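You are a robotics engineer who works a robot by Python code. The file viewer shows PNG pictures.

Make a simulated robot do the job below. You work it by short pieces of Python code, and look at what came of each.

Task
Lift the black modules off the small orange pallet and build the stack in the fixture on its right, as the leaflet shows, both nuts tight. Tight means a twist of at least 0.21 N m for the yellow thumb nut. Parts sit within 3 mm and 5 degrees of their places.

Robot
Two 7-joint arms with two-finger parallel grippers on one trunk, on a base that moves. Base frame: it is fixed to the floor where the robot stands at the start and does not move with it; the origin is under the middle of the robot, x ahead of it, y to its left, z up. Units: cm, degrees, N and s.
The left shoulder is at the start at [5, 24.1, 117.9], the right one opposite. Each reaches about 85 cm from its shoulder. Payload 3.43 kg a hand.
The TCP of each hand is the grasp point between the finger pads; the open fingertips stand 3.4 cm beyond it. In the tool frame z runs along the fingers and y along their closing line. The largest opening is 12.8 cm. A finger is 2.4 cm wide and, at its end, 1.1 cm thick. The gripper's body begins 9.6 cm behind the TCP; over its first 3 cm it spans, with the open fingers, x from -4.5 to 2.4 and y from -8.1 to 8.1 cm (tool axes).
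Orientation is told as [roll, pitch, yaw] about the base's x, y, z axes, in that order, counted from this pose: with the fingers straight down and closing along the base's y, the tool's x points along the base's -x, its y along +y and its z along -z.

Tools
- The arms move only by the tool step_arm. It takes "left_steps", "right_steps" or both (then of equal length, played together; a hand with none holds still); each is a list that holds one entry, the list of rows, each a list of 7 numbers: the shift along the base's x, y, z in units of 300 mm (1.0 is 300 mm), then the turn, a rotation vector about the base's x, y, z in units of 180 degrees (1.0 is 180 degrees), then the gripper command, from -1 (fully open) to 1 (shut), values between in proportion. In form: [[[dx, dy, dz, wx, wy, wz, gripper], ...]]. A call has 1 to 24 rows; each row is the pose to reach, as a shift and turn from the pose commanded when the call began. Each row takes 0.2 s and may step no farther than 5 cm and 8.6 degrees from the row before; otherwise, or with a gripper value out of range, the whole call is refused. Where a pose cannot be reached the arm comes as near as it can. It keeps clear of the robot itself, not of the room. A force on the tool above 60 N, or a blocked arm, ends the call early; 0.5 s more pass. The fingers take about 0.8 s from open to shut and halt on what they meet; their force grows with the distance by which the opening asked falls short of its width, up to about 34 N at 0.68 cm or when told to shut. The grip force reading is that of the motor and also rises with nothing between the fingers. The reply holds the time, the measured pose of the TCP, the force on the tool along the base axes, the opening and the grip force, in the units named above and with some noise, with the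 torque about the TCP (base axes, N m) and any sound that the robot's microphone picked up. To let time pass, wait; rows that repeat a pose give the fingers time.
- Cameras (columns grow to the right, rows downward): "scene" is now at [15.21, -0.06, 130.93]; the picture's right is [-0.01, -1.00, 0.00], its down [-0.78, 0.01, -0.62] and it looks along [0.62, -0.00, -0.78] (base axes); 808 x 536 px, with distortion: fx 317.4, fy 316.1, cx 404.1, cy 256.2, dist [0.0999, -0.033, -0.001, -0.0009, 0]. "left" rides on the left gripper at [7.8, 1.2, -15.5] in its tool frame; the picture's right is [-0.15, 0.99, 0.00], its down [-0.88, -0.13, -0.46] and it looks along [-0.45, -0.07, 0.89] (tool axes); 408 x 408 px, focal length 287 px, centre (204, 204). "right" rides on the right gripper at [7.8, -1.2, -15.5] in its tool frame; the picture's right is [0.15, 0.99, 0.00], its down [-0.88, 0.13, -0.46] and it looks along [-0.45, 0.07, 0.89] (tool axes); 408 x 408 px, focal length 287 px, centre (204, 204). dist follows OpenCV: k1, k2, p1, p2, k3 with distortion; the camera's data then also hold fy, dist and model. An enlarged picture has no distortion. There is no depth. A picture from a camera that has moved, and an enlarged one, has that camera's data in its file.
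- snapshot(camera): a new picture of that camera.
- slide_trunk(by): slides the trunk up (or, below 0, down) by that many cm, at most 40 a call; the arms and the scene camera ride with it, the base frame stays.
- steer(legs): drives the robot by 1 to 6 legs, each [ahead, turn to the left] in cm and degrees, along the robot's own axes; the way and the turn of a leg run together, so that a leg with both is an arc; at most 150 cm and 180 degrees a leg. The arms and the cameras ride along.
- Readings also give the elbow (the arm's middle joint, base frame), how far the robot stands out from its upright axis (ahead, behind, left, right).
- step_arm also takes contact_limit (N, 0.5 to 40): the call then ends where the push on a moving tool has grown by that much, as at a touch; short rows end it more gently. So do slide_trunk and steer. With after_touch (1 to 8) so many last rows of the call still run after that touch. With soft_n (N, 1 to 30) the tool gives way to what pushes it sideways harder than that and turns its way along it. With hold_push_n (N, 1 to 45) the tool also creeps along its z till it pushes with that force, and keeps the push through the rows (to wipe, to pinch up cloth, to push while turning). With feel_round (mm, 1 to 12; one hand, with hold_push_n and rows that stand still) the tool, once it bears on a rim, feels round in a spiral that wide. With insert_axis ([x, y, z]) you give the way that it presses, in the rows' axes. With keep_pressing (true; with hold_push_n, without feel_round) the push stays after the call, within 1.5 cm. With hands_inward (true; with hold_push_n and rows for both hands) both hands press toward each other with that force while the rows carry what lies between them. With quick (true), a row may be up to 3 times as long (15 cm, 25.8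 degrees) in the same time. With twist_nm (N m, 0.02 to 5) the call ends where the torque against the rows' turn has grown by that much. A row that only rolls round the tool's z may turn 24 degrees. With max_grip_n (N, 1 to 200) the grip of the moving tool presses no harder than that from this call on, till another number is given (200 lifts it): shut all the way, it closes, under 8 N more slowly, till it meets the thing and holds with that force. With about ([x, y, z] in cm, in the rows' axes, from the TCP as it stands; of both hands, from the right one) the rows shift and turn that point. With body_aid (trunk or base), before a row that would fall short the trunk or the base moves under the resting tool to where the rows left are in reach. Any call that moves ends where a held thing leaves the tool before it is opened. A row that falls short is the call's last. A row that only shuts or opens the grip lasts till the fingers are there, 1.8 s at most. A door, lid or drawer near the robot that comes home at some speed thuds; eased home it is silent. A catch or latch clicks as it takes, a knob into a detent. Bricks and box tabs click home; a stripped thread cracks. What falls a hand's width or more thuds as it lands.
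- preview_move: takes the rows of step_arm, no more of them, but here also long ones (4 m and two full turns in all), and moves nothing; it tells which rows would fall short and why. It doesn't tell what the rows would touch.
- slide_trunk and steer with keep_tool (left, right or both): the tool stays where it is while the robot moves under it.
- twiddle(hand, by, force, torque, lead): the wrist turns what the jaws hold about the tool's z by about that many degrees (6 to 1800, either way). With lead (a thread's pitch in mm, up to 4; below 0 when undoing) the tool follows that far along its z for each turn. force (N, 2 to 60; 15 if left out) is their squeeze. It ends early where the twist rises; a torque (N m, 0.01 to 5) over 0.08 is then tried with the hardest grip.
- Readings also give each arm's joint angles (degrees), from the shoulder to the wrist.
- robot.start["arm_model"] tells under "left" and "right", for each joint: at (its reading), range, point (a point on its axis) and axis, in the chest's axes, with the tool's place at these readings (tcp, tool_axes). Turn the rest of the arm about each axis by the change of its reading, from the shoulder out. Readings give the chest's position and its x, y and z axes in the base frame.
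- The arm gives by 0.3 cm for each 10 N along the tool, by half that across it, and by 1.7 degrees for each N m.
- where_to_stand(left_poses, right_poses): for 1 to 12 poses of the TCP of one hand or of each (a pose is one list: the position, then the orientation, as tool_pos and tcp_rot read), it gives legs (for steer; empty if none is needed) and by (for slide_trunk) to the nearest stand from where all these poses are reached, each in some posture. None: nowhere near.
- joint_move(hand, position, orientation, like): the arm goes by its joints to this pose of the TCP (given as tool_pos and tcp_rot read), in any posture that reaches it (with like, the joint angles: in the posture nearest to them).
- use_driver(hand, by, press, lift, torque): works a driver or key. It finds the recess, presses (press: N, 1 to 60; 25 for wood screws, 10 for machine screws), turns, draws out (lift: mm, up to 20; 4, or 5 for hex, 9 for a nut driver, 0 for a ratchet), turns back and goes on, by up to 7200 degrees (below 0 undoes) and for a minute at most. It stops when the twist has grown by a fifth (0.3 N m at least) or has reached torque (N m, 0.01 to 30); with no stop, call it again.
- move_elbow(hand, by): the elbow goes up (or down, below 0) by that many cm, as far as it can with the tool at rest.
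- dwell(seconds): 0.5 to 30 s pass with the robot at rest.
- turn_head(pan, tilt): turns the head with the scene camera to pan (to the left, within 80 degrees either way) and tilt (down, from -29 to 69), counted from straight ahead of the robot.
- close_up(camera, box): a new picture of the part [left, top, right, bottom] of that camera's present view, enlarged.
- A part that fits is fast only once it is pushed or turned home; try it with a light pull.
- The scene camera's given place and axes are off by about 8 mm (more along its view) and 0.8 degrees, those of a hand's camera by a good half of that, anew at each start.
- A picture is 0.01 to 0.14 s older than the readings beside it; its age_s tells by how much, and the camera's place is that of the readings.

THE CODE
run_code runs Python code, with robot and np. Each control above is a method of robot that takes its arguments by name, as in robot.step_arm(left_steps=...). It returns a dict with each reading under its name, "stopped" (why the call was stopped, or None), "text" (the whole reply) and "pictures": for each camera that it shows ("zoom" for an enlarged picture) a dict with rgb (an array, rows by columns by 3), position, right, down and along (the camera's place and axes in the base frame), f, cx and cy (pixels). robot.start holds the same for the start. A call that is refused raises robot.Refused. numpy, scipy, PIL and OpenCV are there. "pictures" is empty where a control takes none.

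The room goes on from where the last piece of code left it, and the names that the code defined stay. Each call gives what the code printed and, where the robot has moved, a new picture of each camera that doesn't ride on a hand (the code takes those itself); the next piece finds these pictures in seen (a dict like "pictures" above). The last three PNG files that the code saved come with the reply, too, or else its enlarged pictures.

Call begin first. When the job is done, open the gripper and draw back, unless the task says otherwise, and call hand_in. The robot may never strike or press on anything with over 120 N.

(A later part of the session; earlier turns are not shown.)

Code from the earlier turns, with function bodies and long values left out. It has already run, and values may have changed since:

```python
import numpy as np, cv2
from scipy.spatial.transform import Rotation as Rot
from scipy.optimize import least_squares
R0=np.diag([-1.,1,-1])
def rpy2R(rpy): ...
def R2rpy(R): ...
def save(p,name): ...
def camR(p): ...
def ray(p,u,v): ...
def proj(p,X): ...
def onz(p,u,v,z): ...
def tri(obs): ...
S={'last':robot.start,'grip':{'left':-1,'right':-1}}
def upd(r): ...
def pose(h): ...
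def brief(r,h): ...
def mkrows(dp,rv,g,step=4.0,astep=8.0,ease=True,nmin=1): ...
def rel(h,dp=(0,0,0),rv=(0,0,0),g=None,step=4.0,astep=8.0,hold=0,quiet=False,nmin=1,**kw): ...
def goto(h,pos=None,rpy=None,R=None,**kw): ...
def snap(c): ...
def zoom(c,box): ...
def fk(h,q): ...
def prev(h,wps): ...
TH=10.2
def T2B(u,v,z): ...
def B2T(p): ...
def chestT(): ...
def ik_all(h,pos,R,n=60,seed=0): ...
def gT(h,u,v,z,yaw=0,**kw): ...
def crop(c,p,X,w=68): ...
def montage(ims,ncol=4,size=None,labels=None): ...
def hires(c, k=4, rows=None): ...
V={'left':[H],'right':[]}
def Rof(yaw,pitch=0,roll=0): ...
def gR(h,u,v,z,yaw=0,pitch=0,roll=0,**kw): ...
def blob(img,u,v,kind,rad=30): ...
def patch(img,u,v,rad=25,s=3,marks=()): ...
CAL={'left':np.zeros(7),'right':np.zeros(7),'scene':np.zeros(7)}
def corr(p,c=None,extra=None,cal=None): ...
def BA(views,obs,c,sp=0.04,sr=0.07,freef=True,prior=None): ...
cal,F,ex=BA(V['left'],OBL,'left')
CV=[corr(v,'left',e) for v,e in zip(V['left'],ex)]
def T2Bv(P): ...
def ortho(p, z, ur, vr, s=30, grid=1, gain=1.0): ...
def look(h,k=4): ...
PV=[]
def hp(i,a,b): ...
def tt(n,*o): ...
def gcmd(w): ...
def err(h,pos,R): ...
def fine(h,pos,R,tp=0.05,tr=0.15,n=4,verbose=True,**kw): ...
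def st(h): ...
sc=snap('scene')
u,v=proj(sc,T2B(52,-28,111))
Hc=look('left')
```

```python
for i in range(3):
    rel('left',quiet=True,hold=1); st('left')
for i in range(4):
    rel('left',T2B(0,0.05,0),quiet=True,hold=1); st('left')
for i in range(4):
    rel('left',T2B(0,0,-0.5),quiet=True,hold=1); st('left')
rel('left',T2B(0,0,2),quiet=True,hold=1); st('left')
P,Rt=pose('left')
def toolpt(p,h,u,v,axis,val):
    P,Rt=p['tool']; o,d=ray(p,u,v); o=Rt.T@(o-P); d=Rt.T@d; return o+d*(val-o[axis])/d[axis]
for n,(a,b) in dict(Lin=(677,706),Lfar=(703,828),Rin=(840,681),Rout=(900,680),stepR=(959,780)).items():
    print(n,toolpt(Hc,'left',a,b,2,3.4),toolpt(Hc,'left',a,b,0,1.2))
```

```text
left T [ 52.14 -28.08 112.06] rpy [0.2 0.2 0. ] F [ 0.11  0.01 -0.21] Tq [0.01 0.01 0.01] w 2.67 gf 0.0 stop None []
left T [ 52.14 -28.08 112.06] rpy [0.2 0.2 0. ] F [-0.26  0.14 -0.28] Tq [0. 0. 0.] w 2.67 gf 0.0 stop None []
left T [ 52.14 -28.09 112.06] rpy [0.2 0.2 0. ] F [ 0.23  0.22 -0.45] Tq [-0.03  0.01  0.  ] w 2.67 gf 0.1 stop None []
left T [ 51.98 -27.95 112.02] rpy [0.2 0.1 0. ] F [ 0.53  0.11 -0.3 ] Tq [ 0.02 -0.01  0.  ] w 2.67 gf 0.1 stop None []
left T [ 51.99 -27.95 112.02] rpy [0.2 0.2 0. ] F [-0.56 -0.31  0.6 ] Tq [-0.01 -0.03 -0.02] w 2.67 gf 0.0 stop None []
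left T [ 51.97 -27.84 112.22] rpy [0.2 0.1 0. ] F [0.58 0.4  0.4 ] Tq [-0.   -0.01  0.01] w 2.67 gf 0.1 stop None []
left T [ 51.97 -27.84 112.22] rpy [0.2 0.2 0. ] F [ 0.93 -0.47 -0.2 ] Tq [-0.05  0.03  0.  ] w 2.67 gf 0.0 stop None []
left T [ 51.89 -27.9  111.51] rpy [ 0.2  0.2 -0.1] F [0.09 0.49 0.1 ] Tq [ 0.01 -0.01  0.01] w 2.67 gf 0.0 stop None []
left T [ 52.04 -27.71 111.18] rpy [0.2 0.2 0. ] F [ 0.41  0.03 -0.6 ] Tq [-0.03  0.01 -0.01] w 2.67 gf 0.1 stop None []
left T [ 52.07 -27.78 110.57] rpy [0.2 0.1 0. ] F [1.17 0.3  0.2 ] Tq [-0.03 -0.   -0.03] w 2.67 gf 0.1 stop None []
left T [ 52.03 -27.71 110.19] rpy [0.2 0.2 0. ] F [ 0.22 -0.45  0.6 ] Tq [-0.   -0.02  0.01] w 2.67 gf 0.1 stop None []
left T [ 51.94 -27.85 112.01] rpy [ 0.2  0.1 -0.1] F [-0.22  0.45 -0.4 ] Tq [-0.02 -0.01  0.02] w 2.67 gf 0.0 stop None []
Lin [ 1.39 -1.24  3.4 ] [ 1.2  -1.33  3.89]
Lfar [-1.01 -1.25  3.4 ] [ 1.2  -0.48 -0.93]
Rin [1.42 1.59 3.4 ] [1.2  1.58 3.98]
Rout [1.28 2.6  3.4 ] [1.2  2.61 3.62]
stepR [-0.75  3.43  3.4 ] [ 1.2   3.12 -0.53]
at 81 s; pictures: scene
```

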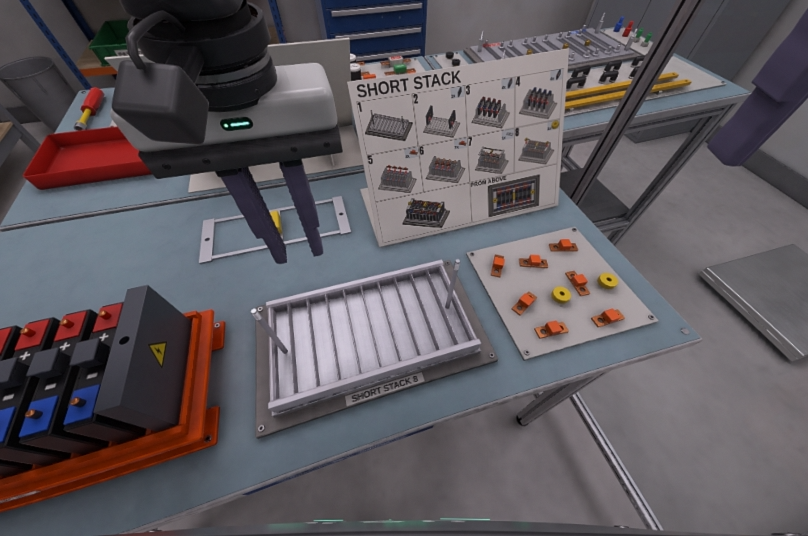

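```python
print(np.array([v['tool'][1].T@(v['position']-v['tool'][0]) for v in V['left']]))
def marks(c,names,p=None,show=False):
    p=p or corr(snap(c),c); out=[]; ims=[]
    for k in names:
        z=crop(c,p,F[k])
        if z is None: continue
        z=corr(z,c); u,v=proj(z,F[k])
        x,y,n=blob(z['rgb'],u,v,'flat' if k[:3]=='rod' else 'dark',rad=45)
        out.append((k,z,x,y,n)); ims.append(patch(z['rgb'],u,v,35,2,[(x,y)]))
    if show: save(montage(ims,len(ims)),'m.png')
    return out
def localize(ms,sp=0.1,sr=0.06):
    def f(e):
        r=[proj(corr(z,cal=np.zeros(7),c='left',extra=e),F[k])-[x,y] for k,z,x,y,n in ms]
        return np.r_[np.ravel(r)/0.5,e[:3]/sp,e[3:]/sr]
    s=least_squares(f,np.zeros(6),loss='soft_l1'); return s.x,s.fun[:-6]*0.5
cum=np.zeros(3)
for d in [(0,0,0),(0,0.2,0),(0,-0.2,0),(0.2,0,0),(-0.2,0,0),(0,0,-1),(0,0,1),(0,1,0),(0,-1,0)]:
    cum+=d; rel('left',T2B(*d),quiet=True,hold=2)
    ms=marks('left',['rodL','fFL','fNL','pFR','fNR'],show=True); e,res=localize(ms)
    print('read-cmd',B2T(pose('left')[0])-cum,'true-cmd',B2T(pose('left')[0]+e[:3])-cum,'cam',B2T(ms[0][1]['position']+e[:3])-cum,e[3:],np.abs(res).max().round(2))
```

```text
[[  7.85   1.12 -15.48]
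 [  7.74   1.11 -15.38]
 [  7.83   1.14 -15.38]
 [  7.67   1.06 -15.33]
 [  7.79   1.02 -15.5 ]
 [  7.52   1.24 -15.35]
 [  7.57   0.91 -15.48]
 [  7.69   0.95 -15.38]
 [  7.74   1.1  -15.43]
 [  7.96   0.94 -15.45]
 [  7.9    1.33 -15.46]
 [  7.85   1.16 -15.4 ]]
read-cmd [ 51.95 -27.83 111.98] true-cmd [ 51.96 -27.87 112.01] cam [ 43.84 -26.02 127.06] [ 0.02 -0.   -0.04] 0.26
read-cmd [ 52.02 -27.94 112.08] true-cmd [ 52.01 -28.05 112.08] cam [ 43.89 -26.01 127.05] [-0.01  0.01 -0.05] 0.24
read-cmd [ 51.93 -27.71 112.16] true-cmd [ 51.98 -27.69 112.14] cam [ 43.84 -25.99 127.04] [-0.02 -0.03 -0.02] 0.24
read-cmd [ 51.95 -27.74 112.13] true-cmd [ 52.05 -27.83 112.12] cam [ 43.81 -25.99 127.06] [-0.02  0.01  0.01] 0.39
read-cmd [ 52.12 -27.76 112.08] true-cmd [ 52.16 -27.77 112.2 ] cam [ 43.83 -25.94 127.03] [-0.    0.05 -0.05] 0.28
read-cmd [ 51.98 -27.77 112.15] true-cmd [ 52.04 -27.77 112.12] cam [ 43.84 -25.96 127.09] [-0.03  0.01 -0.02] 0.2
read-cmd [ 52.   -27.7  112.09] true-cmd [ 51.98 -27.7  111.96] cam [ 43.85 -25.95 127.06] [-0.02 -0.02  0.02] 0.18
read-cmd [ 51.88 -27.73 112.08] true-cmd [ 51.77 -27.69 112.11] cam [ 43.76 -26.01 127.1 ] [ 0.03  0.05 -0.06] 0.41
read-cmd [ 52.   -27.81 111.97] true-cmd [ 52.01 -27.85 112.02] cam [ 43.84 -25.98 127.01] [-0.03  0.04 -0.02] 0.29
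at 87 s; pictures: scene, m.png
```

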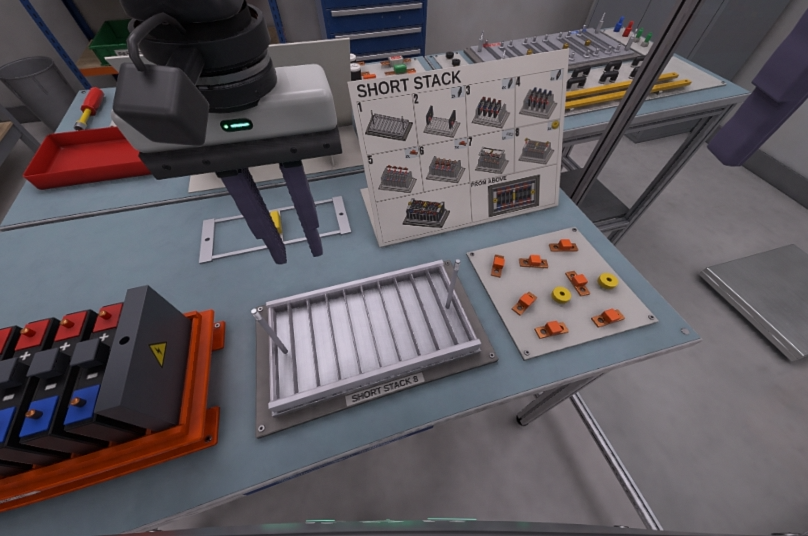

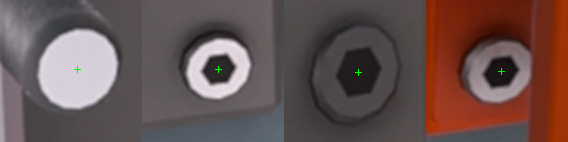

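```python
Rm=Rot.from_matrix([v['tool'][1].T@camR(v) for v in V['left']+PV[:0]]).mean().as_matrix(); print(Rm.round(4))
def lookat(d):
    a=np.array(d,float);a/=np.linalg.norm(a); r=np.cross([0,0,-1.],a); r=r/np.linalg.norm(r); r=r*np.sign(r[1]); return np.array([r,np.cross(a,r),a]).T
MOUNT={'left':(np.array([7.84,1.15,-15.46]),lookat([-0.4517,-0.0662,0.8897])),'right':(np.array([7.84,-1.15,-15.46]),lookat([-0.4517,0.0662,0.8897]))}
print(MOUNT['left'][1].round(4), Rot.from_matrix(Rm@MOUNT['left'][1].T).as_rotvec(degrees=True))
def toolfrom(h,p,extra=None):
    # tool pose from a (raw or corrected) hand picture
    Rc=camR(p); U,_,Vt=np.linalg.svd(Rc); Rc=U@Vt; t=np.array(p['position'],float)
    if extra is not None: t=t+extra[:3]; Rc=Rot.from_rotvec(extra[3:],degrees=True).as_matrix()@Rc
    if p.get('corr'):
        k=CAL[h]; Rc=Rc@Rot.from_rotvec(k[3:6],degrees=True).as_matrix().T; t=t-Rc@k[:3]
    m,M=MOUNT[h]; R=Rc@M.T; return t-R@m,R
def toolpt(h,p,u,v,axis,val):
    P,Rt=toolfrom(h,p); o,d=ray(p,u,v); o=Rt.T@(o-P); d=Rt.T@d; return o+d*(val-o[axis])/d[axis]
for n,(a,b) in dict(Lin=(677,706),Lfar=(703,828),Rin=(840,681),Rout=(900,680)).items():
    print(n,toolpt('left',Hc,a,b,2,3.4))
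for n,(a,b) in dict(Lin=(389,746),Lfar=(430,857),Rin=(1139,640),Rfar=(1141,763)).items():
    print(n,toolpt('left',CV[0],a,b,2,3.4))
def RT(R): return Rot.from_matrix(Rot.from_euler('z',-TH,degrees=True).as_matrix()@R@R0.T).as_euler('xyz',degrees=True)
CMD={}
def meas(h): return toolfrom(h,snap(h))
def diff(h,m=None):
    P,R=m or meas(h); return P-CMD[h][0], Rot.from_matrix(R@CMD[h][1].T).as_rotvec(degrees=True)
def sync(h,a=1.0,m=None):
    dp,rv=diff(h,m); CMD[h]=(CMD[h][0]+a*dp,Rot.from_rotvec(a*rv,degrees=True).as_matrix()@CMD[h][1])
def mv(h,uvz=None,R=None,show=True,hold=1,**kw):
    P,Rc=CMD[h]; pos=P if uvz is None else T2B(*uvz); R=Rc if R is None else R
    dp=pos-P; rv=Rot.from_matrix(R@Rc.T).as_rotvec(degrees=True)
    r=rel(h,dp,rv,quiet=True,hold=hold,**kw); CMD[h]=(pos,R)
    m=meas(h); d,a=diff(h,m)
    if r['stopped']:
        print('STOP',r['stopped']); CMD[h]=m
    if show or r['stopped'] or np.abs(d).max()>0.4:
        f=r.get(h+'_mean force',r[h+'_wrist_force'])
        extra=[l for l in r['text'].split('\n') if not l.startswith(('left_','right_','time_s','trunk travel','robot x','stands out','chest ','head pan','left joints','right joints'))]
        print(h,'at',B2T(m[0]),RT(m[1]),'dev',B2T(d),B2T(a),'F',B2T(np.array(f)).round(1),'Tq',B2T(np.array(r[h+'_ft_torque'])),'w',r[h+'_grip_width'],'gf',r[h+'_grip_force'],extra)
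    return r
def dmv(h,du=0,dv=0,dz=0,**kw): return mv(h,B2T(CMD[h][0])+[du,dv,dz],**kw)
CMD['left']=toolfrom('left',ms[0][1],e); CMD['right']=meas('right')
print(B2T(CMD['left'][0]),RT(CMD['left'][1]))
for a in [(51,-25,110),(51,-20,108),(51,-40,110),(51,-47,112),(51,-30,110),(51,-15,110),(51,-7,109)]: mv('left',a,Rof(0))
```

```text
[[-0.15 -0.88 -0.45]
 [ 0.99 -0.13 -0.07]
 [ 0.   -0.46  0.89]]
[[-0.14 -0.88 -0.45]
 [ 0.99 -0.13 -0.07]
 [ 0.   -0.46  0.89]] [0.01 0.04 0.07]
Lin [ 1.24 -1.35  3.4 ]
Lfar [-1.16 -1.35  3.4 ]
Rin [1.28 1.49 3.4 ]
Rout [1.15 2.5  3.4 ]
Lin [ 1.25 -6.46  3.4 ]
Lfar [-1.   -6.41  3.4 ]
Rin [1.26 6.54 3.4 ]
Rfar [-1.03  6.54  3.4 ]
[ 52.   -27.85 112.01] [ 0.24  0.2  -0.09]
left at [ 50.89 -24.96 109.94] [ 0.07 -0.35 -0.18] dev [-0.11  0.04 -0.06] [ 0.07 -0.35 -0.18] F [-0.9  0.4  0.3] Tq [-0.01  0.01  0.  ] w 2.67 gf 0.0 []
left at [ 50.8  -20.06 108.12] [-0.16 -0.24 -0.1 ] dev [-0.2  -0.06  0.12] [-0.16 -0.24 -0.1 ] F [-0.3 -0.9  1. ] Tq [-0.01  0.01 -0.01] w 2.67 gf 0.0 []
left at [ 51.13 -39.96 110.  ] [-0.03 -0.35 -0.13] dev [ 0.13  0.04 -0.  ] [-0.03 -0.35 -0.13] F [-0.4  0.6 -0.6] Tq [-0.01  0.01 -0.01] w 2.67 gf 0.0 []
left at [ 51.01 -46.91 111.8 ] [ 0.01 -0.19 -0.15] dev [ 0.01  0.09 -0.2 ] [ 0.01 -0.19 -0.15] F [-0.3  0.4 -0.4] Tq [-0.02  0.01  0.02] w 2.67 gf 0.0 []
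left at [ 50.89 -29.94 110.02] [-0.23 -0.3  -0.16] dev [-0.11  0.06  0.02] [-0.23 -0.3  -0.16] F [-0.1 -0.2  0.2] Tq [0.04 0.04 0.  ] w 2.67 gf 0.1 []
left at [ 50.9  -14.99 110.06] [-0.15 -0.32 -0.16] dev [-0.1   0.01  0.06] [-0.15 -0.32 -0.16] F [ 0.4  0.3 -0.5] Tq [ 0.01 -0.    0.01] w 2.67 gf 0.0 []
left at [ 51.    -7.06 109.16] [-0.14 -0.33 -0.22] dev [ 0.   -0.06  0.16] [-0.14 -0.33 -0.22] F [-0.  -0.6 -0.2] Tq [ 0.03  0.01 -0.01] w 2.67 gf 0.1 []
at 96 s; pictures: scene
```

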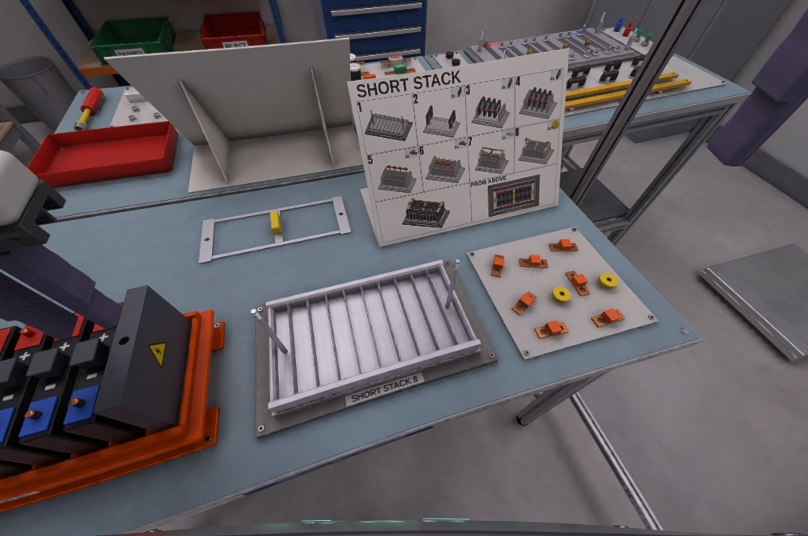

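```python
def hole_at(h,X,kind='dark',rad=70,w=68):
    p=corr(snap(h),h); z=corr(crop(h,p,X,w),h); u,v=proj(z,X)
    x,y,n=blob(z['rgb'],u,v,kind,rad=rad); return onz(z,x,y,X[2]),z,(x,y,n)
X,z,b=hole_at('left',T2B(50.88,-7.03,101.1)); print(B2T(X),b)
CMD['left']=toolfrom('left',z); hu,hv,_=B2T(X)
mv('left',(hu+0.08,hv-0.08,105.6),Rof(0),g=gcmd(2.65),hold=2)
X,z,b=hole_at('left',T2B(50.88,-7.03,101.1),rad=90); print(B2T(X),b, 'rel',B2T(X-toolfrom('left',z)[0]))
Hc=look('left'); save(Hc,'a.png')
sc=snap('scene'); u,v=proj(sc,T2B(51,-7,101)); save(zoom('scene',[u-67,v-55,u+68,v+35]),'b.png')
```

```text
[ 50.92  -7.08 101.1 ] (np.float64(203.4609655172414), np.float64(209.29958620689655), np.int64(3625))
left at [ 50.85  -7.   105.57] [-0.    0.23  0.43] dev [-0.15  0.16 -0.03] [-0.    0.23  0.43] F [ 0.4  0.3 -0.5] Tq [-0.   -0.01 -0.01] w 2.67 gf 0.0 []
[ 50.8   -7.03 101.1 ] (np.float64(207.0711175616836), np.float64(202.822309765706), np.int64(4823)) rel [-0.05 -0.03 -4.47]
at 96 s; pictures: scene, a.png, b.png
```

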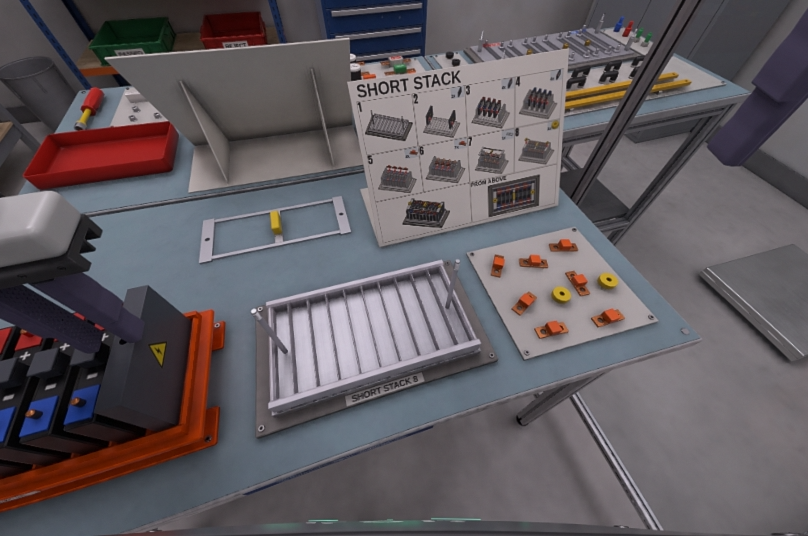

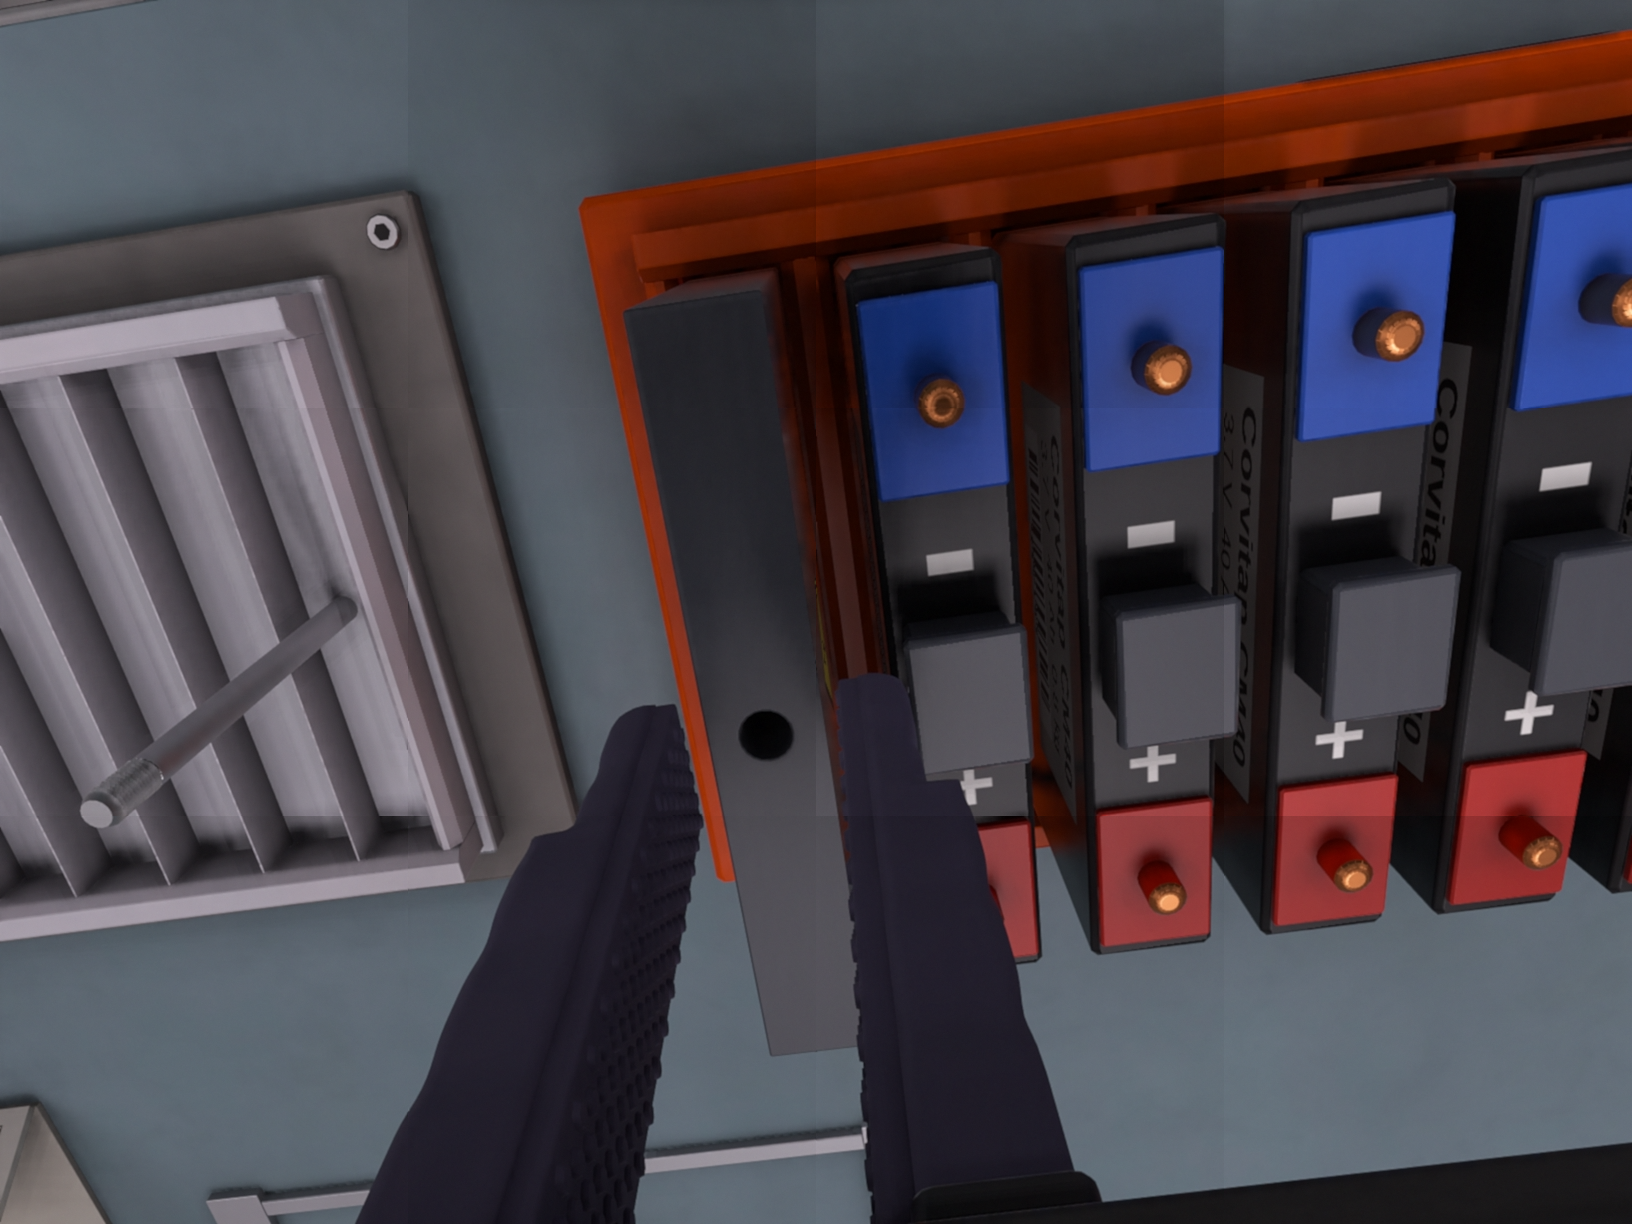

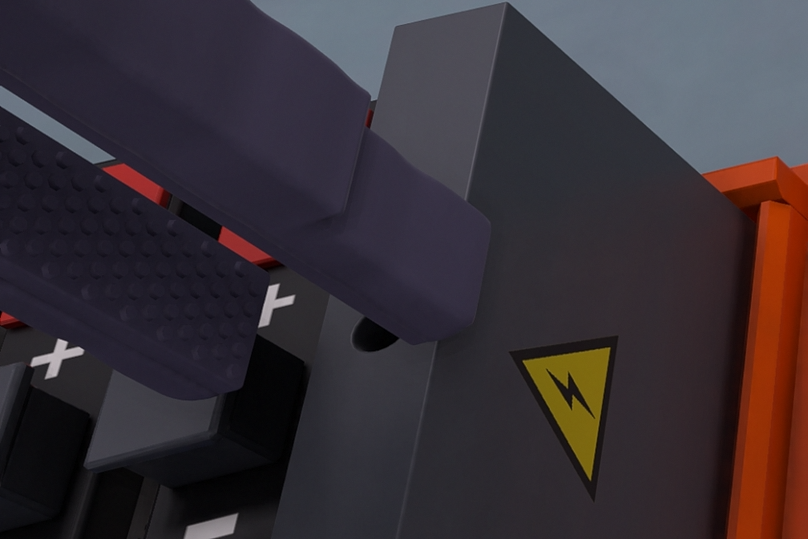

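```python
CMD['left']=(toolfrom('left',z)[0],CMD['left'][1])
dmv('left',0.03,-0.08,0)
dmv('left',0,0,102.45-B2T(CMD['left'][0])[2],contact_limit=4,step=0.5,hold=2)
if not S['last']['stopped']:
    mv('left',g=gcmd(2.2),hold=2)
    mv('left',g=1,hold=3)
    Hg=look('left'); Tg=toolfrom('left',Hg); save(ortho(Hg,101.1,(42,60),(-12,0),s=50,gain=1.4),'a.png')
```

```text
left at [ 51.01  -7.08 105.6 ] [-0.02  0.16  0.38] dev [0.13 0.   0.03] [-0.02  0.16  0.38] F [-0.5 -0.   0.4] Tq [ 0.02 -0.02 -0.02] w 2.67 gf 0.1 []
left at [ 51.08  -7.18 102.45] [0.09 0.12 0.45] dev [ 0.2 -0.1  0. ] [0.09 0.12 0.45] F [0.3 0.2 0.7] Tq [ 0.07 -0.01 -0.02] w 2.67 gf 0.1 []
left at [ 50.94  -7.2  102.43] [0.1  0.14 0.32] dev [ 0.06 -0.12 -0.02] [0.1  0.14 0.32] F [0.2 0.2 0.4] Tq [ 0.    0.01 -0.03] w 2.25 gf 0.4 []
left at [ 50.93  -7.21 102.42] [0.08 0.15 0.29] dev [ 0.05 -0.13 -0.03] [0.08 0.15 0.29] F [ 0.3 -0.   0.3] Tq [-0.02  0.01 -0.03] w 2.16 gf 33.6 []
at 102 s; pictures: scene, a.png
```

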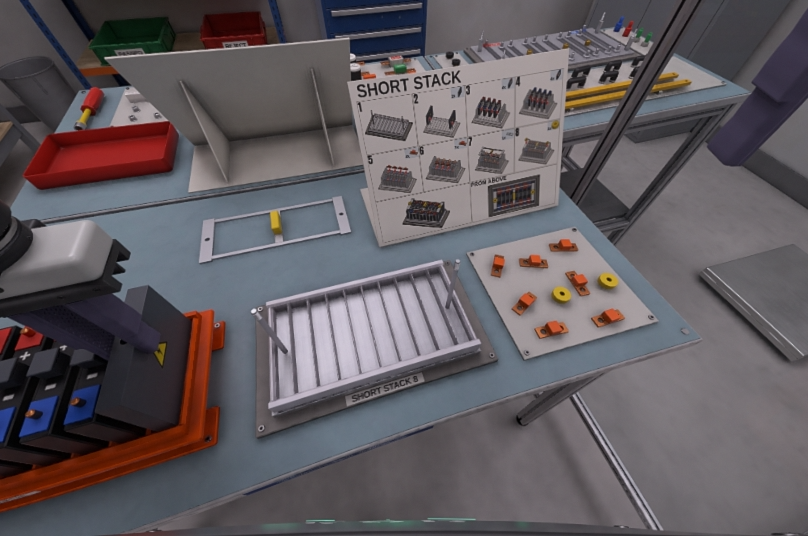

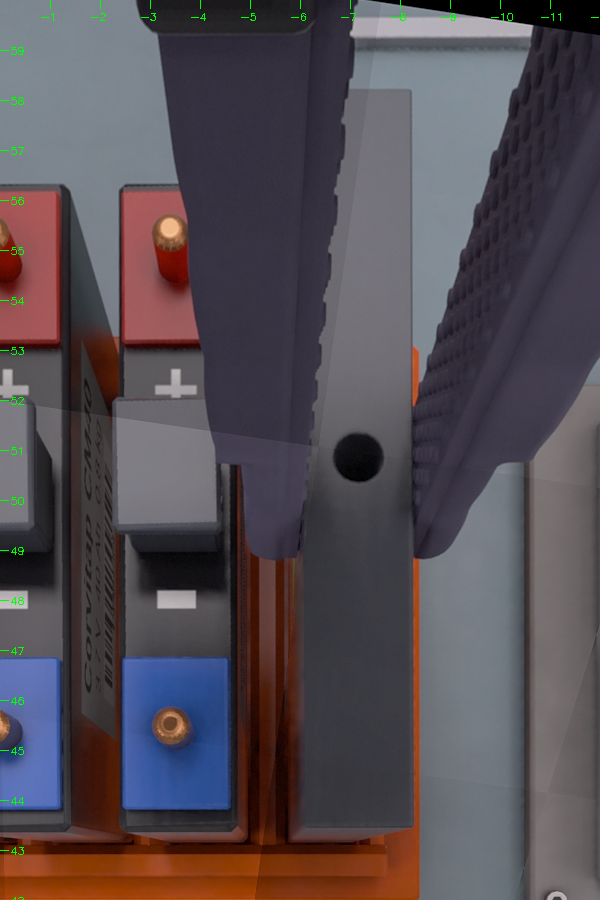

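```python
dmv('left',0,0,1.0,step=0.5,hold=2)
dmv('left',0,0,5.0,step=1.5,hold=2)
mv('left',(53,-12,112),step=2)
mv('left',(53,-16,117),step=2,hold=2)
sc=snap('scene'); print(S['last']['left_joint angles'])
save(zoom('scene',[0,100,330,400]),'a.png')
Hl=look('left'); save(Hl,'b.png')
```

```text
left at [ 50.96  -7.21 103.35] [0.18 0.14 0.19] dev [ 0.08 -0.13 -0.1 ] [0.18 0.14 0.19] F [ 0.  -0.1 -3.5] Tq [0.   0.   0.01] w 2.16 gf 34.2 []
left at [ 51.04  -7.08 108.38] [0.2  0.15 0.25] dev [ 0.16 -0.   -0.07] [0.2  0.15 0.25] F [ 0.1 -0.  -3.4] Tq [ 0.    0.02 -0.03] w 2.16 gf 34.1 []
left at [ 53.09 -12.17 111.88] [-0.26 -0.02  0.24] dev [ 0.09 -0.17 -0.12] [-0.26 -0.02  0.24] F [ 0.3 -0.4 -3.7] Tq [ 0.02 -0.01  0.01] w 2.16 gf 33.6 []
left at [ 53.04 -16.14 116.99] [-0.3  -0.01  0.32] dev [ 0.04 -0.14 -0.01] [-0.3  -0.01  0.32] F [-0.3  0.2 -3.3] Tq [ 0.   -0.05  0.04] w 2.16 gf 33.8 []
[112.1, 54.7, -80.5, 117.8, 115.1, -107.3, 84.8]
at 107 s; pictures: scene, a.png, b.png
```

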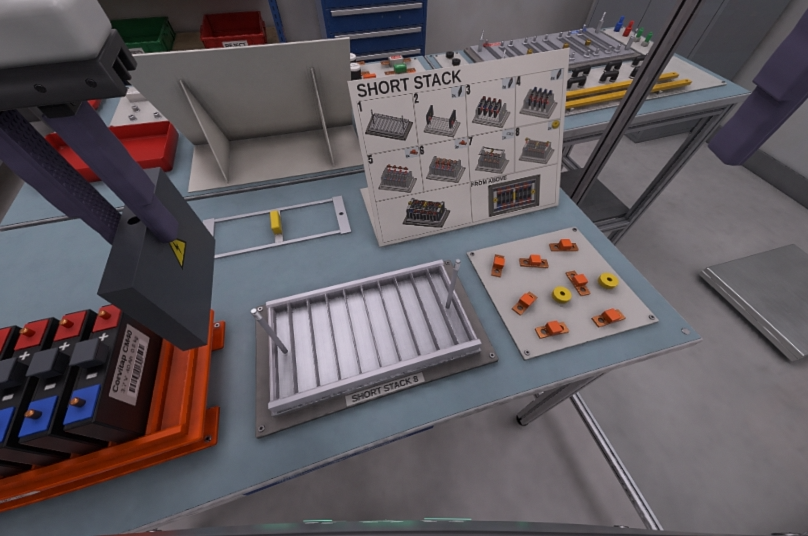

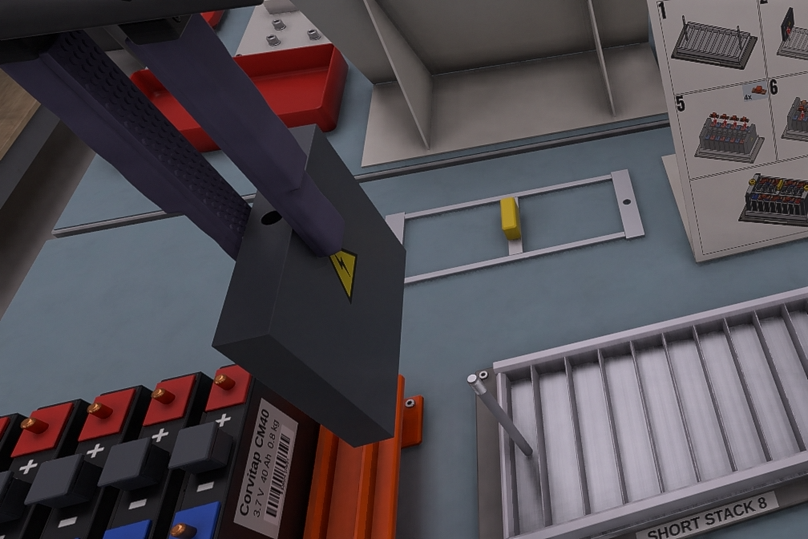

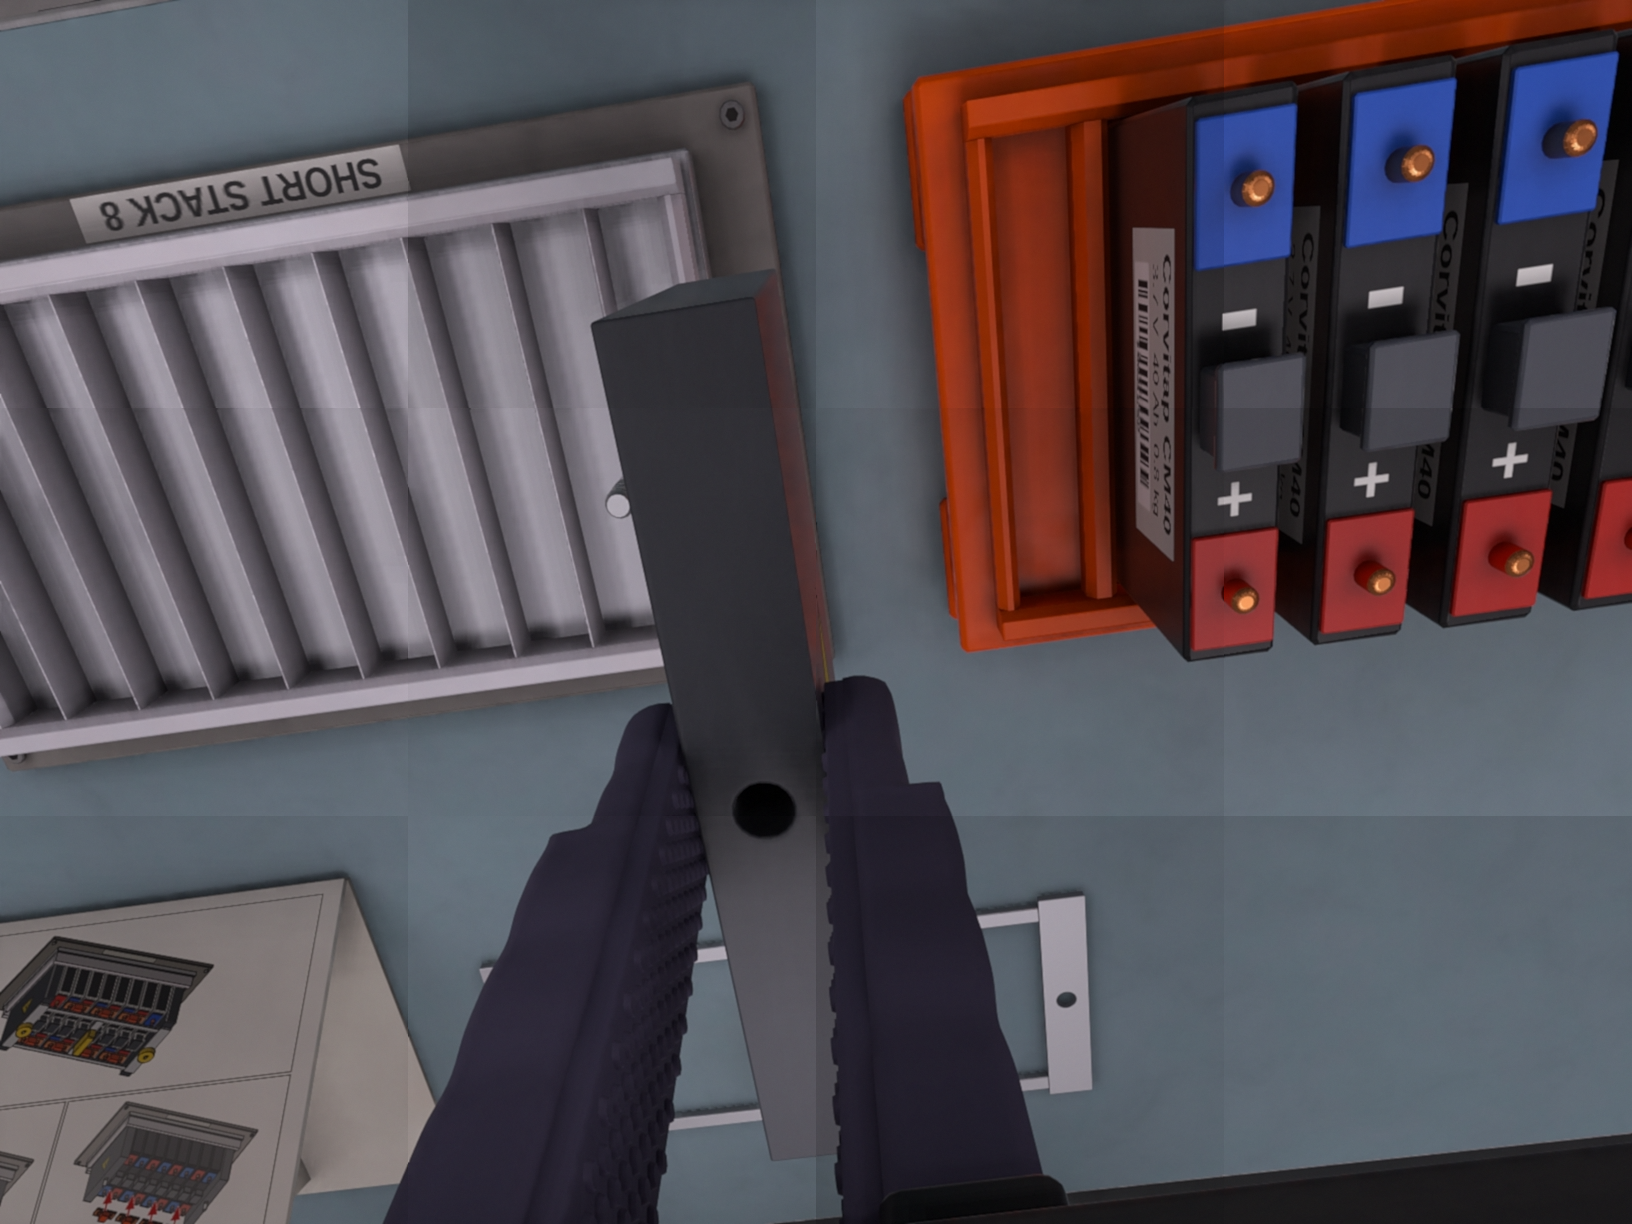

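```python
def corner(img,u,v,w=5):
    g=cv2.cvtColor(img,cv2.COLOR_RGB2GRAY).astype(np.float32)
    c=cv2.cornerSubPix(g,np.array([[[u,v]]],np.float32),(w,w),(-1,-1),(3,40,0.01)); return c[0,0]
pts=[(593,323),(755,298),(773,1159),(679,285),(777,270)]
save(montage([patch(cv2.convertScaleAbs(Hl['rgb'],alpha=2),*a,rad=20,s=6,marks=[a]) for a in pts],5),'a.png')
hx,hy,_=blob(Hl['rgb'],764,810,'dark',rad=60)
def fitplate(Hl,pts,hole,Hh=None):
    P,Rt=toolfrom('left',Hl)
    def model(x):
        Rp=Rot.from_rotvec(x[3:6],degrees=True).as_matrix(); L,W,Hz=x[6:9]
        Q=np.array([[L/2,-W/2,0],[L/2,W/2,0],[-L/2,-W/2,0],[L/2,-W/2,Hz],[L/2,W/2,Hz],[0,0,0],[0,0,Hz]])
        return Q@Rp.T+x[:3]
    def f(x):
        Q=model(x); return np.r_[(proj(Hl,Q[:6]@Rt.T+P)-np.array(list(pts)+[hole])).ravel(),(x[2]-1.33)/0.1,(x[6]-14.8)/0.1,(x[7]-2.2)/.05,(x[8]-(Hh or 12))/(0.02 if Hh else 1),x[3:6]/1]
    s=least_squares(f,[0,0,1.33,0,0,0,14.8,2.2,12]); print(s.x,s.fun); return model(s.x),s.x
Q,x=fitplate(Hl,pts,(hx,hy)); print(Q[-2:])
X=onz(Hg,*blob(Hg['rgb'],764,810,'dark',rad=60)[:2],101.1); print(Tg[1].T@(X-Tg[0]), Tg[1].T@(X+[0,0,-12]-Tg[0]), blob(Hg['rgb'],764,810,'dark',rad=60),hx,hy)
```

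```text
[ 0.07  0.05  1.38 -0.21 -0.17  0.13 14.77  2.16 11.15] [-0.12  0.51 -0.26 -0.11 -0.81  0.63  0.14  0.15 -0.15 -0.45  1.16 -0.77  0.53 -0.27 -0.86 -0.85 -0.21 -0.17  0.13]
[[ 0.07  0.05  1.38]
 [ 0.03  0.09 12.54]]
[0.09 0.04 1.32] [ 0.06  0.02 13.32] (np.float64(763.8718224131758), np.float64(809.4267812388113), np.int64(2793)) 763.921490593343 809.678002894356
at 107 s; pictures: a.png
```

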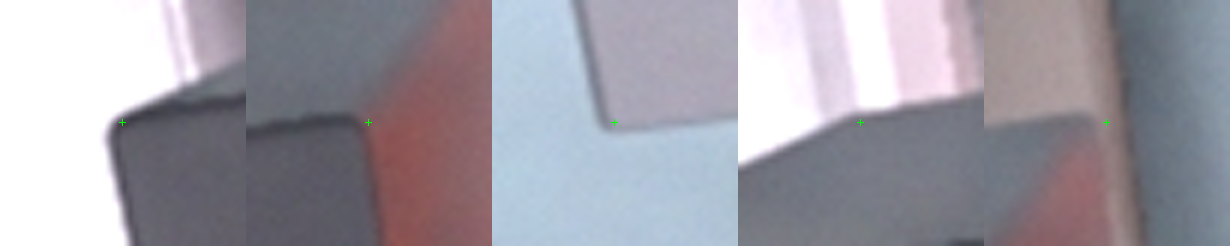

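```python
def loc(h,names=('fNR','fFR','fNL','fFL','mNL','mFL','pFR','pNR'),show=False,verbose=True):
    p=corr(snap(h),h); ms=marks(h,names,p,show=show); good=[]
    for m in ms:
        k,z,x,y,n=m; d=np.linalg.norm(proj(z,F[k])-[x,y]); dist=np.linalg.norm(F[k]-z['position'])
        area=n*(dist/z['f'])**2
        ok=d<11 and ((0.05<area<0.22) if k[:3]!='rod' else (0.15<area<0.45))
        if ok: good.append(m)
    e,res=(localize(good) if good else (np.zeros(6),np.zeros(1)))
    T=toolfrom(h,p,e)
    if verbose: print('loc',[m[0] for m in good],'res',np.abs(res).max().round(2),'e',B2T(e[:3]),e[3:],'tool',B2T(T[0]),RT(T[1]))
    return T,e
mv('left',(51.5,-34,117),step=3)
mv('left',(50.95,-47.75,115.5),step=3,hold=2)
T,e=loc('left',show=True)
for zt in (1.35,13): print(B2T(T[0]+T[1]@np.array([0.05,0.05,zt])))
sc=snap('scene'); u,v=proj(sc,F['rodR']); zs=zoom('scene',[u-67,v-55,u+68,v+35]); save(zs,'b.png')
```

```text
left at [ 51.58 -34.11 116.93] [-0.26 -0.03  0.39] dev [ 0.08 -0.11 -0.07] [-0.26 -0.03  0.39] F [ 0.7  0.5 -4.1] Tq [-0.02  0.01 -0.02] w 2.16 gf 34.0 []
left at [ 50.95 -47.84 115.47] [-0.28  0.04  0.32] dev [ 0.   -0.09 -0.03] [-0.28  0.04  0.32] F [ 0.1 -1.  -3.8] Tq [-0.02  0.    0.  ] w 2.16 gf 33.5 []
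loc ['fNR', 'mNL', 'mFL'] res 0.58 e [ 0.09 -0.01  0.03] [-0.01 -0.02 -0.02] tool [ 51.05 -47.86 115.51] [-0.3   0.02  0.3 ]
[ 51.   -47.81 114.16]
[ 51.   -47.87 102.51]
at 110 s; pictures: scene, m.png, b.png
```

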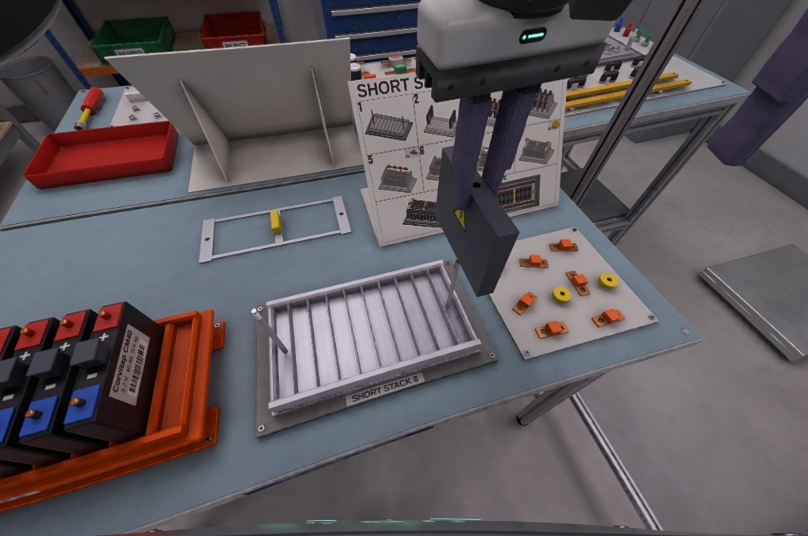

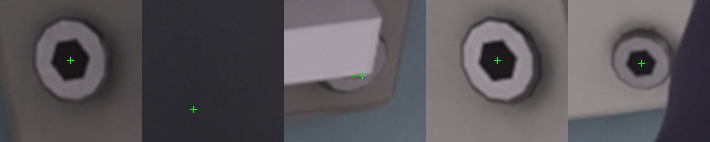

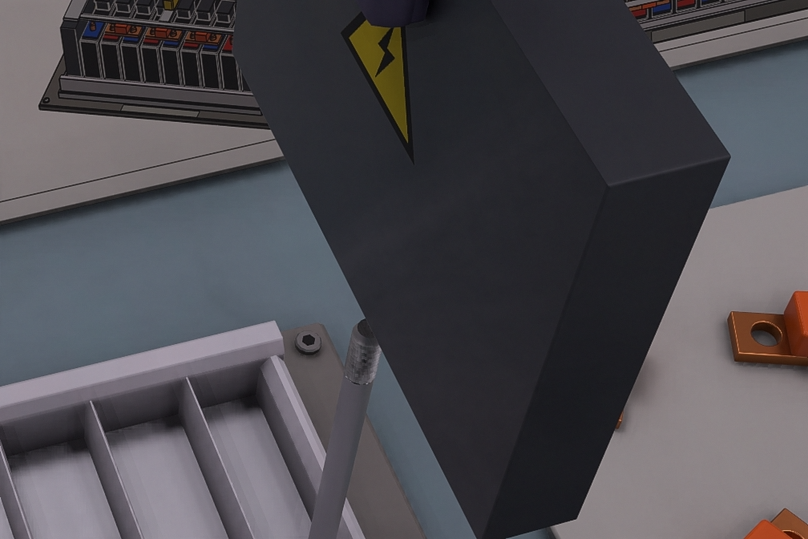

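```python
CMD['left']=(T[0],CMD['left'][1])
dmv('left',-0.08,0.13,-0.8,hold=2)
T,e=loc('left'); print(B2T(T[0]+T[1]@np.array([0.04,0.07,12.8])))
r=dmv('left',0,0,-4,contact_limit=4,step=0.3,hold=2)
sc=snap('scene'); u,v=proj(sc,F['rodR']); save(zoom('scene',[u-90,v-70,u+90,v+50]),'b.png')
```

```text
left at [ 50.91 -47.72 114.57] [-0.11  0.03  0.26] dev [-0.06  0.01 -0.14] [-0.11  0.03  0.26] F [ 0.2 -0.3 -4.2] Tq [-0.   -0.02 -0.01] w 2.16 gf 34.0 []
loc ['fNR', 'mNL', 'mFL'] res 0.49 e [ 0.1  -0.11  0.1 ] [-0.03 -0.02  0.01] tool [ 51.01 -47.84 114.68] [-0.15  0.02  0.27]
[ 50.97 -47.8  101.88]
left at [ 50.96 -47.72 110.57] [-0.19 -0.06  0.24] dev [-0.01  0.01 -0.13] [-0.19 -0.06  0.24] F [ 0.5 -0.3 -4. ] Tq [ 0.01 -0.04 -0.01] w 2.16 gf 33.5 []
at 115 s; pictures: scene, b.png
```

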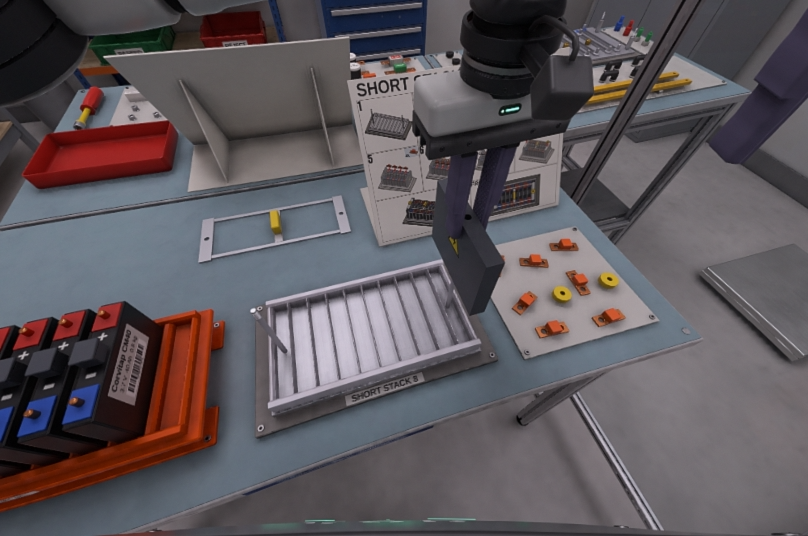

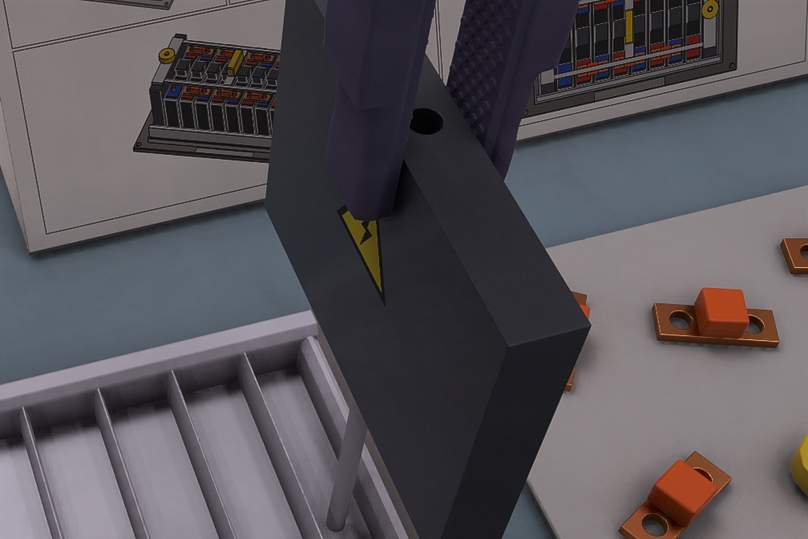

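```python
r=dmv('left',-0.03,0.04,-7,contact_limit=5,step=0.5,hold=2)
if not r['stopped']: r=dmv('left',0,0,-5,contact_limit=6,step=0.3,hold=2)
print(r['text'])
T,e=loc('left')
sc=snap('scene'); u,v=proj(sc,F['rodR']); save(zoom('scene',[u-90,v-30,u+90,v+90]),'b.png')
```

```text
left at [ 50.88 -47.58 103.65] [-0.19 -0.    0.32] dev [-0.06  0.1  -0.05] [-0.19 -0.    0.32] F [ 0.  -0.2 -4.5] Tq [ 0.01 -0.05 -0.02] w 2.16 gf 33.6 []
left t 122.0 pos [58.62, -37.83, 99.72] rot [-0.2, 0.0, 10.6] F [0.3, 0.3, -4.5] T [0.0, -0.01, 0.0] w 2.16 gf 33.8 stop stopped in row 16 (left hand): the force on the tool changed by as much as was asked; the commanded pose now lies on the row's line, as far along as the tool got []
STOP stopped in row 16 (left hand): the force on the tool changed by as much as was asked; the commanded pose now lies on the row's line, as far along as the tool got
left at [ 51.02 -47.8   99.75] [-0.17  0.05  0.24] dev [ 0.08 -0.11  1.04] [-0.17  0.05  0.24] F [ 0.3  0.2 -4.5] Tq [-0.   -0.01  0.  ] w 2.16 gf 33.8 ["stopped in row 16 (left hand): the force on the tool changed by as much as was asked; the commanded pose now lies on the row's line, as far along as the tool got"]
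time_s: 122.0
left_tool_pos: [58.62, -37.83, 99.72]
left_tcp_rot: [-0.2, 0.0, 10.6]
left_wrist_force: [0.3, 0.3, -4.5]
left_ft_torque: [0.0, -0.01, 0.0]
left_grip_width: 2.16
left_grip_force: 33.8
left_joint angles: [96.6, -2.1, -97.4, 80.4, 97.7, -83.4, 98.3]
left_elbow: [55.53, -7.78, 126.52]
right_tool_pos: [49.26, -58.44, 125.8]
right_tcp_rot: [0.0, -0.3, -6.1]
right_wrist_force: [0.2, 0.1, 0.0]
right_ft_torque: [-0.01, 0.01, 0.0]
right_grip_width: 12.79
right_grip_force: 0.0
right_joint angles: [-16.0, 127.7, 46.9, 105.1, 132.5, -101.5, 40.6]
right_elbow: [24.45, -74.02, 141.9]
left joints allow a turn about the tool's z of: [270.0, -70.0]
trunk travel left (down, up): [-40.2, -0.1]
robot x, y, heading: [17.78, -25.31, -6.1]
stands out: [46.8, 28.0, 29.4, 55.2]
chest position: [17.58, -25.16, 123.06]
chest axes: [[0.9944, -0.1057, -0.0001], [0.1057, 0.9944, 0.0], [0.0001, 0.0, 1.0]]
head pan, tilt: [0.0, 52.0]
stopped in row 16 (left hand): the force on the tool changed by as much as was asked; the commanded pose now lies on the row's line, as far along as the tool got
loc ['fNR'] res 0.02 e [-0.01  0.06 -0.01] [ 0.01  0.   -0.  ] tool [ 51.01 -47.74  99.74] [-0.16  0.05  0.24]
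at 122 s; pictures: scene, b.png
```

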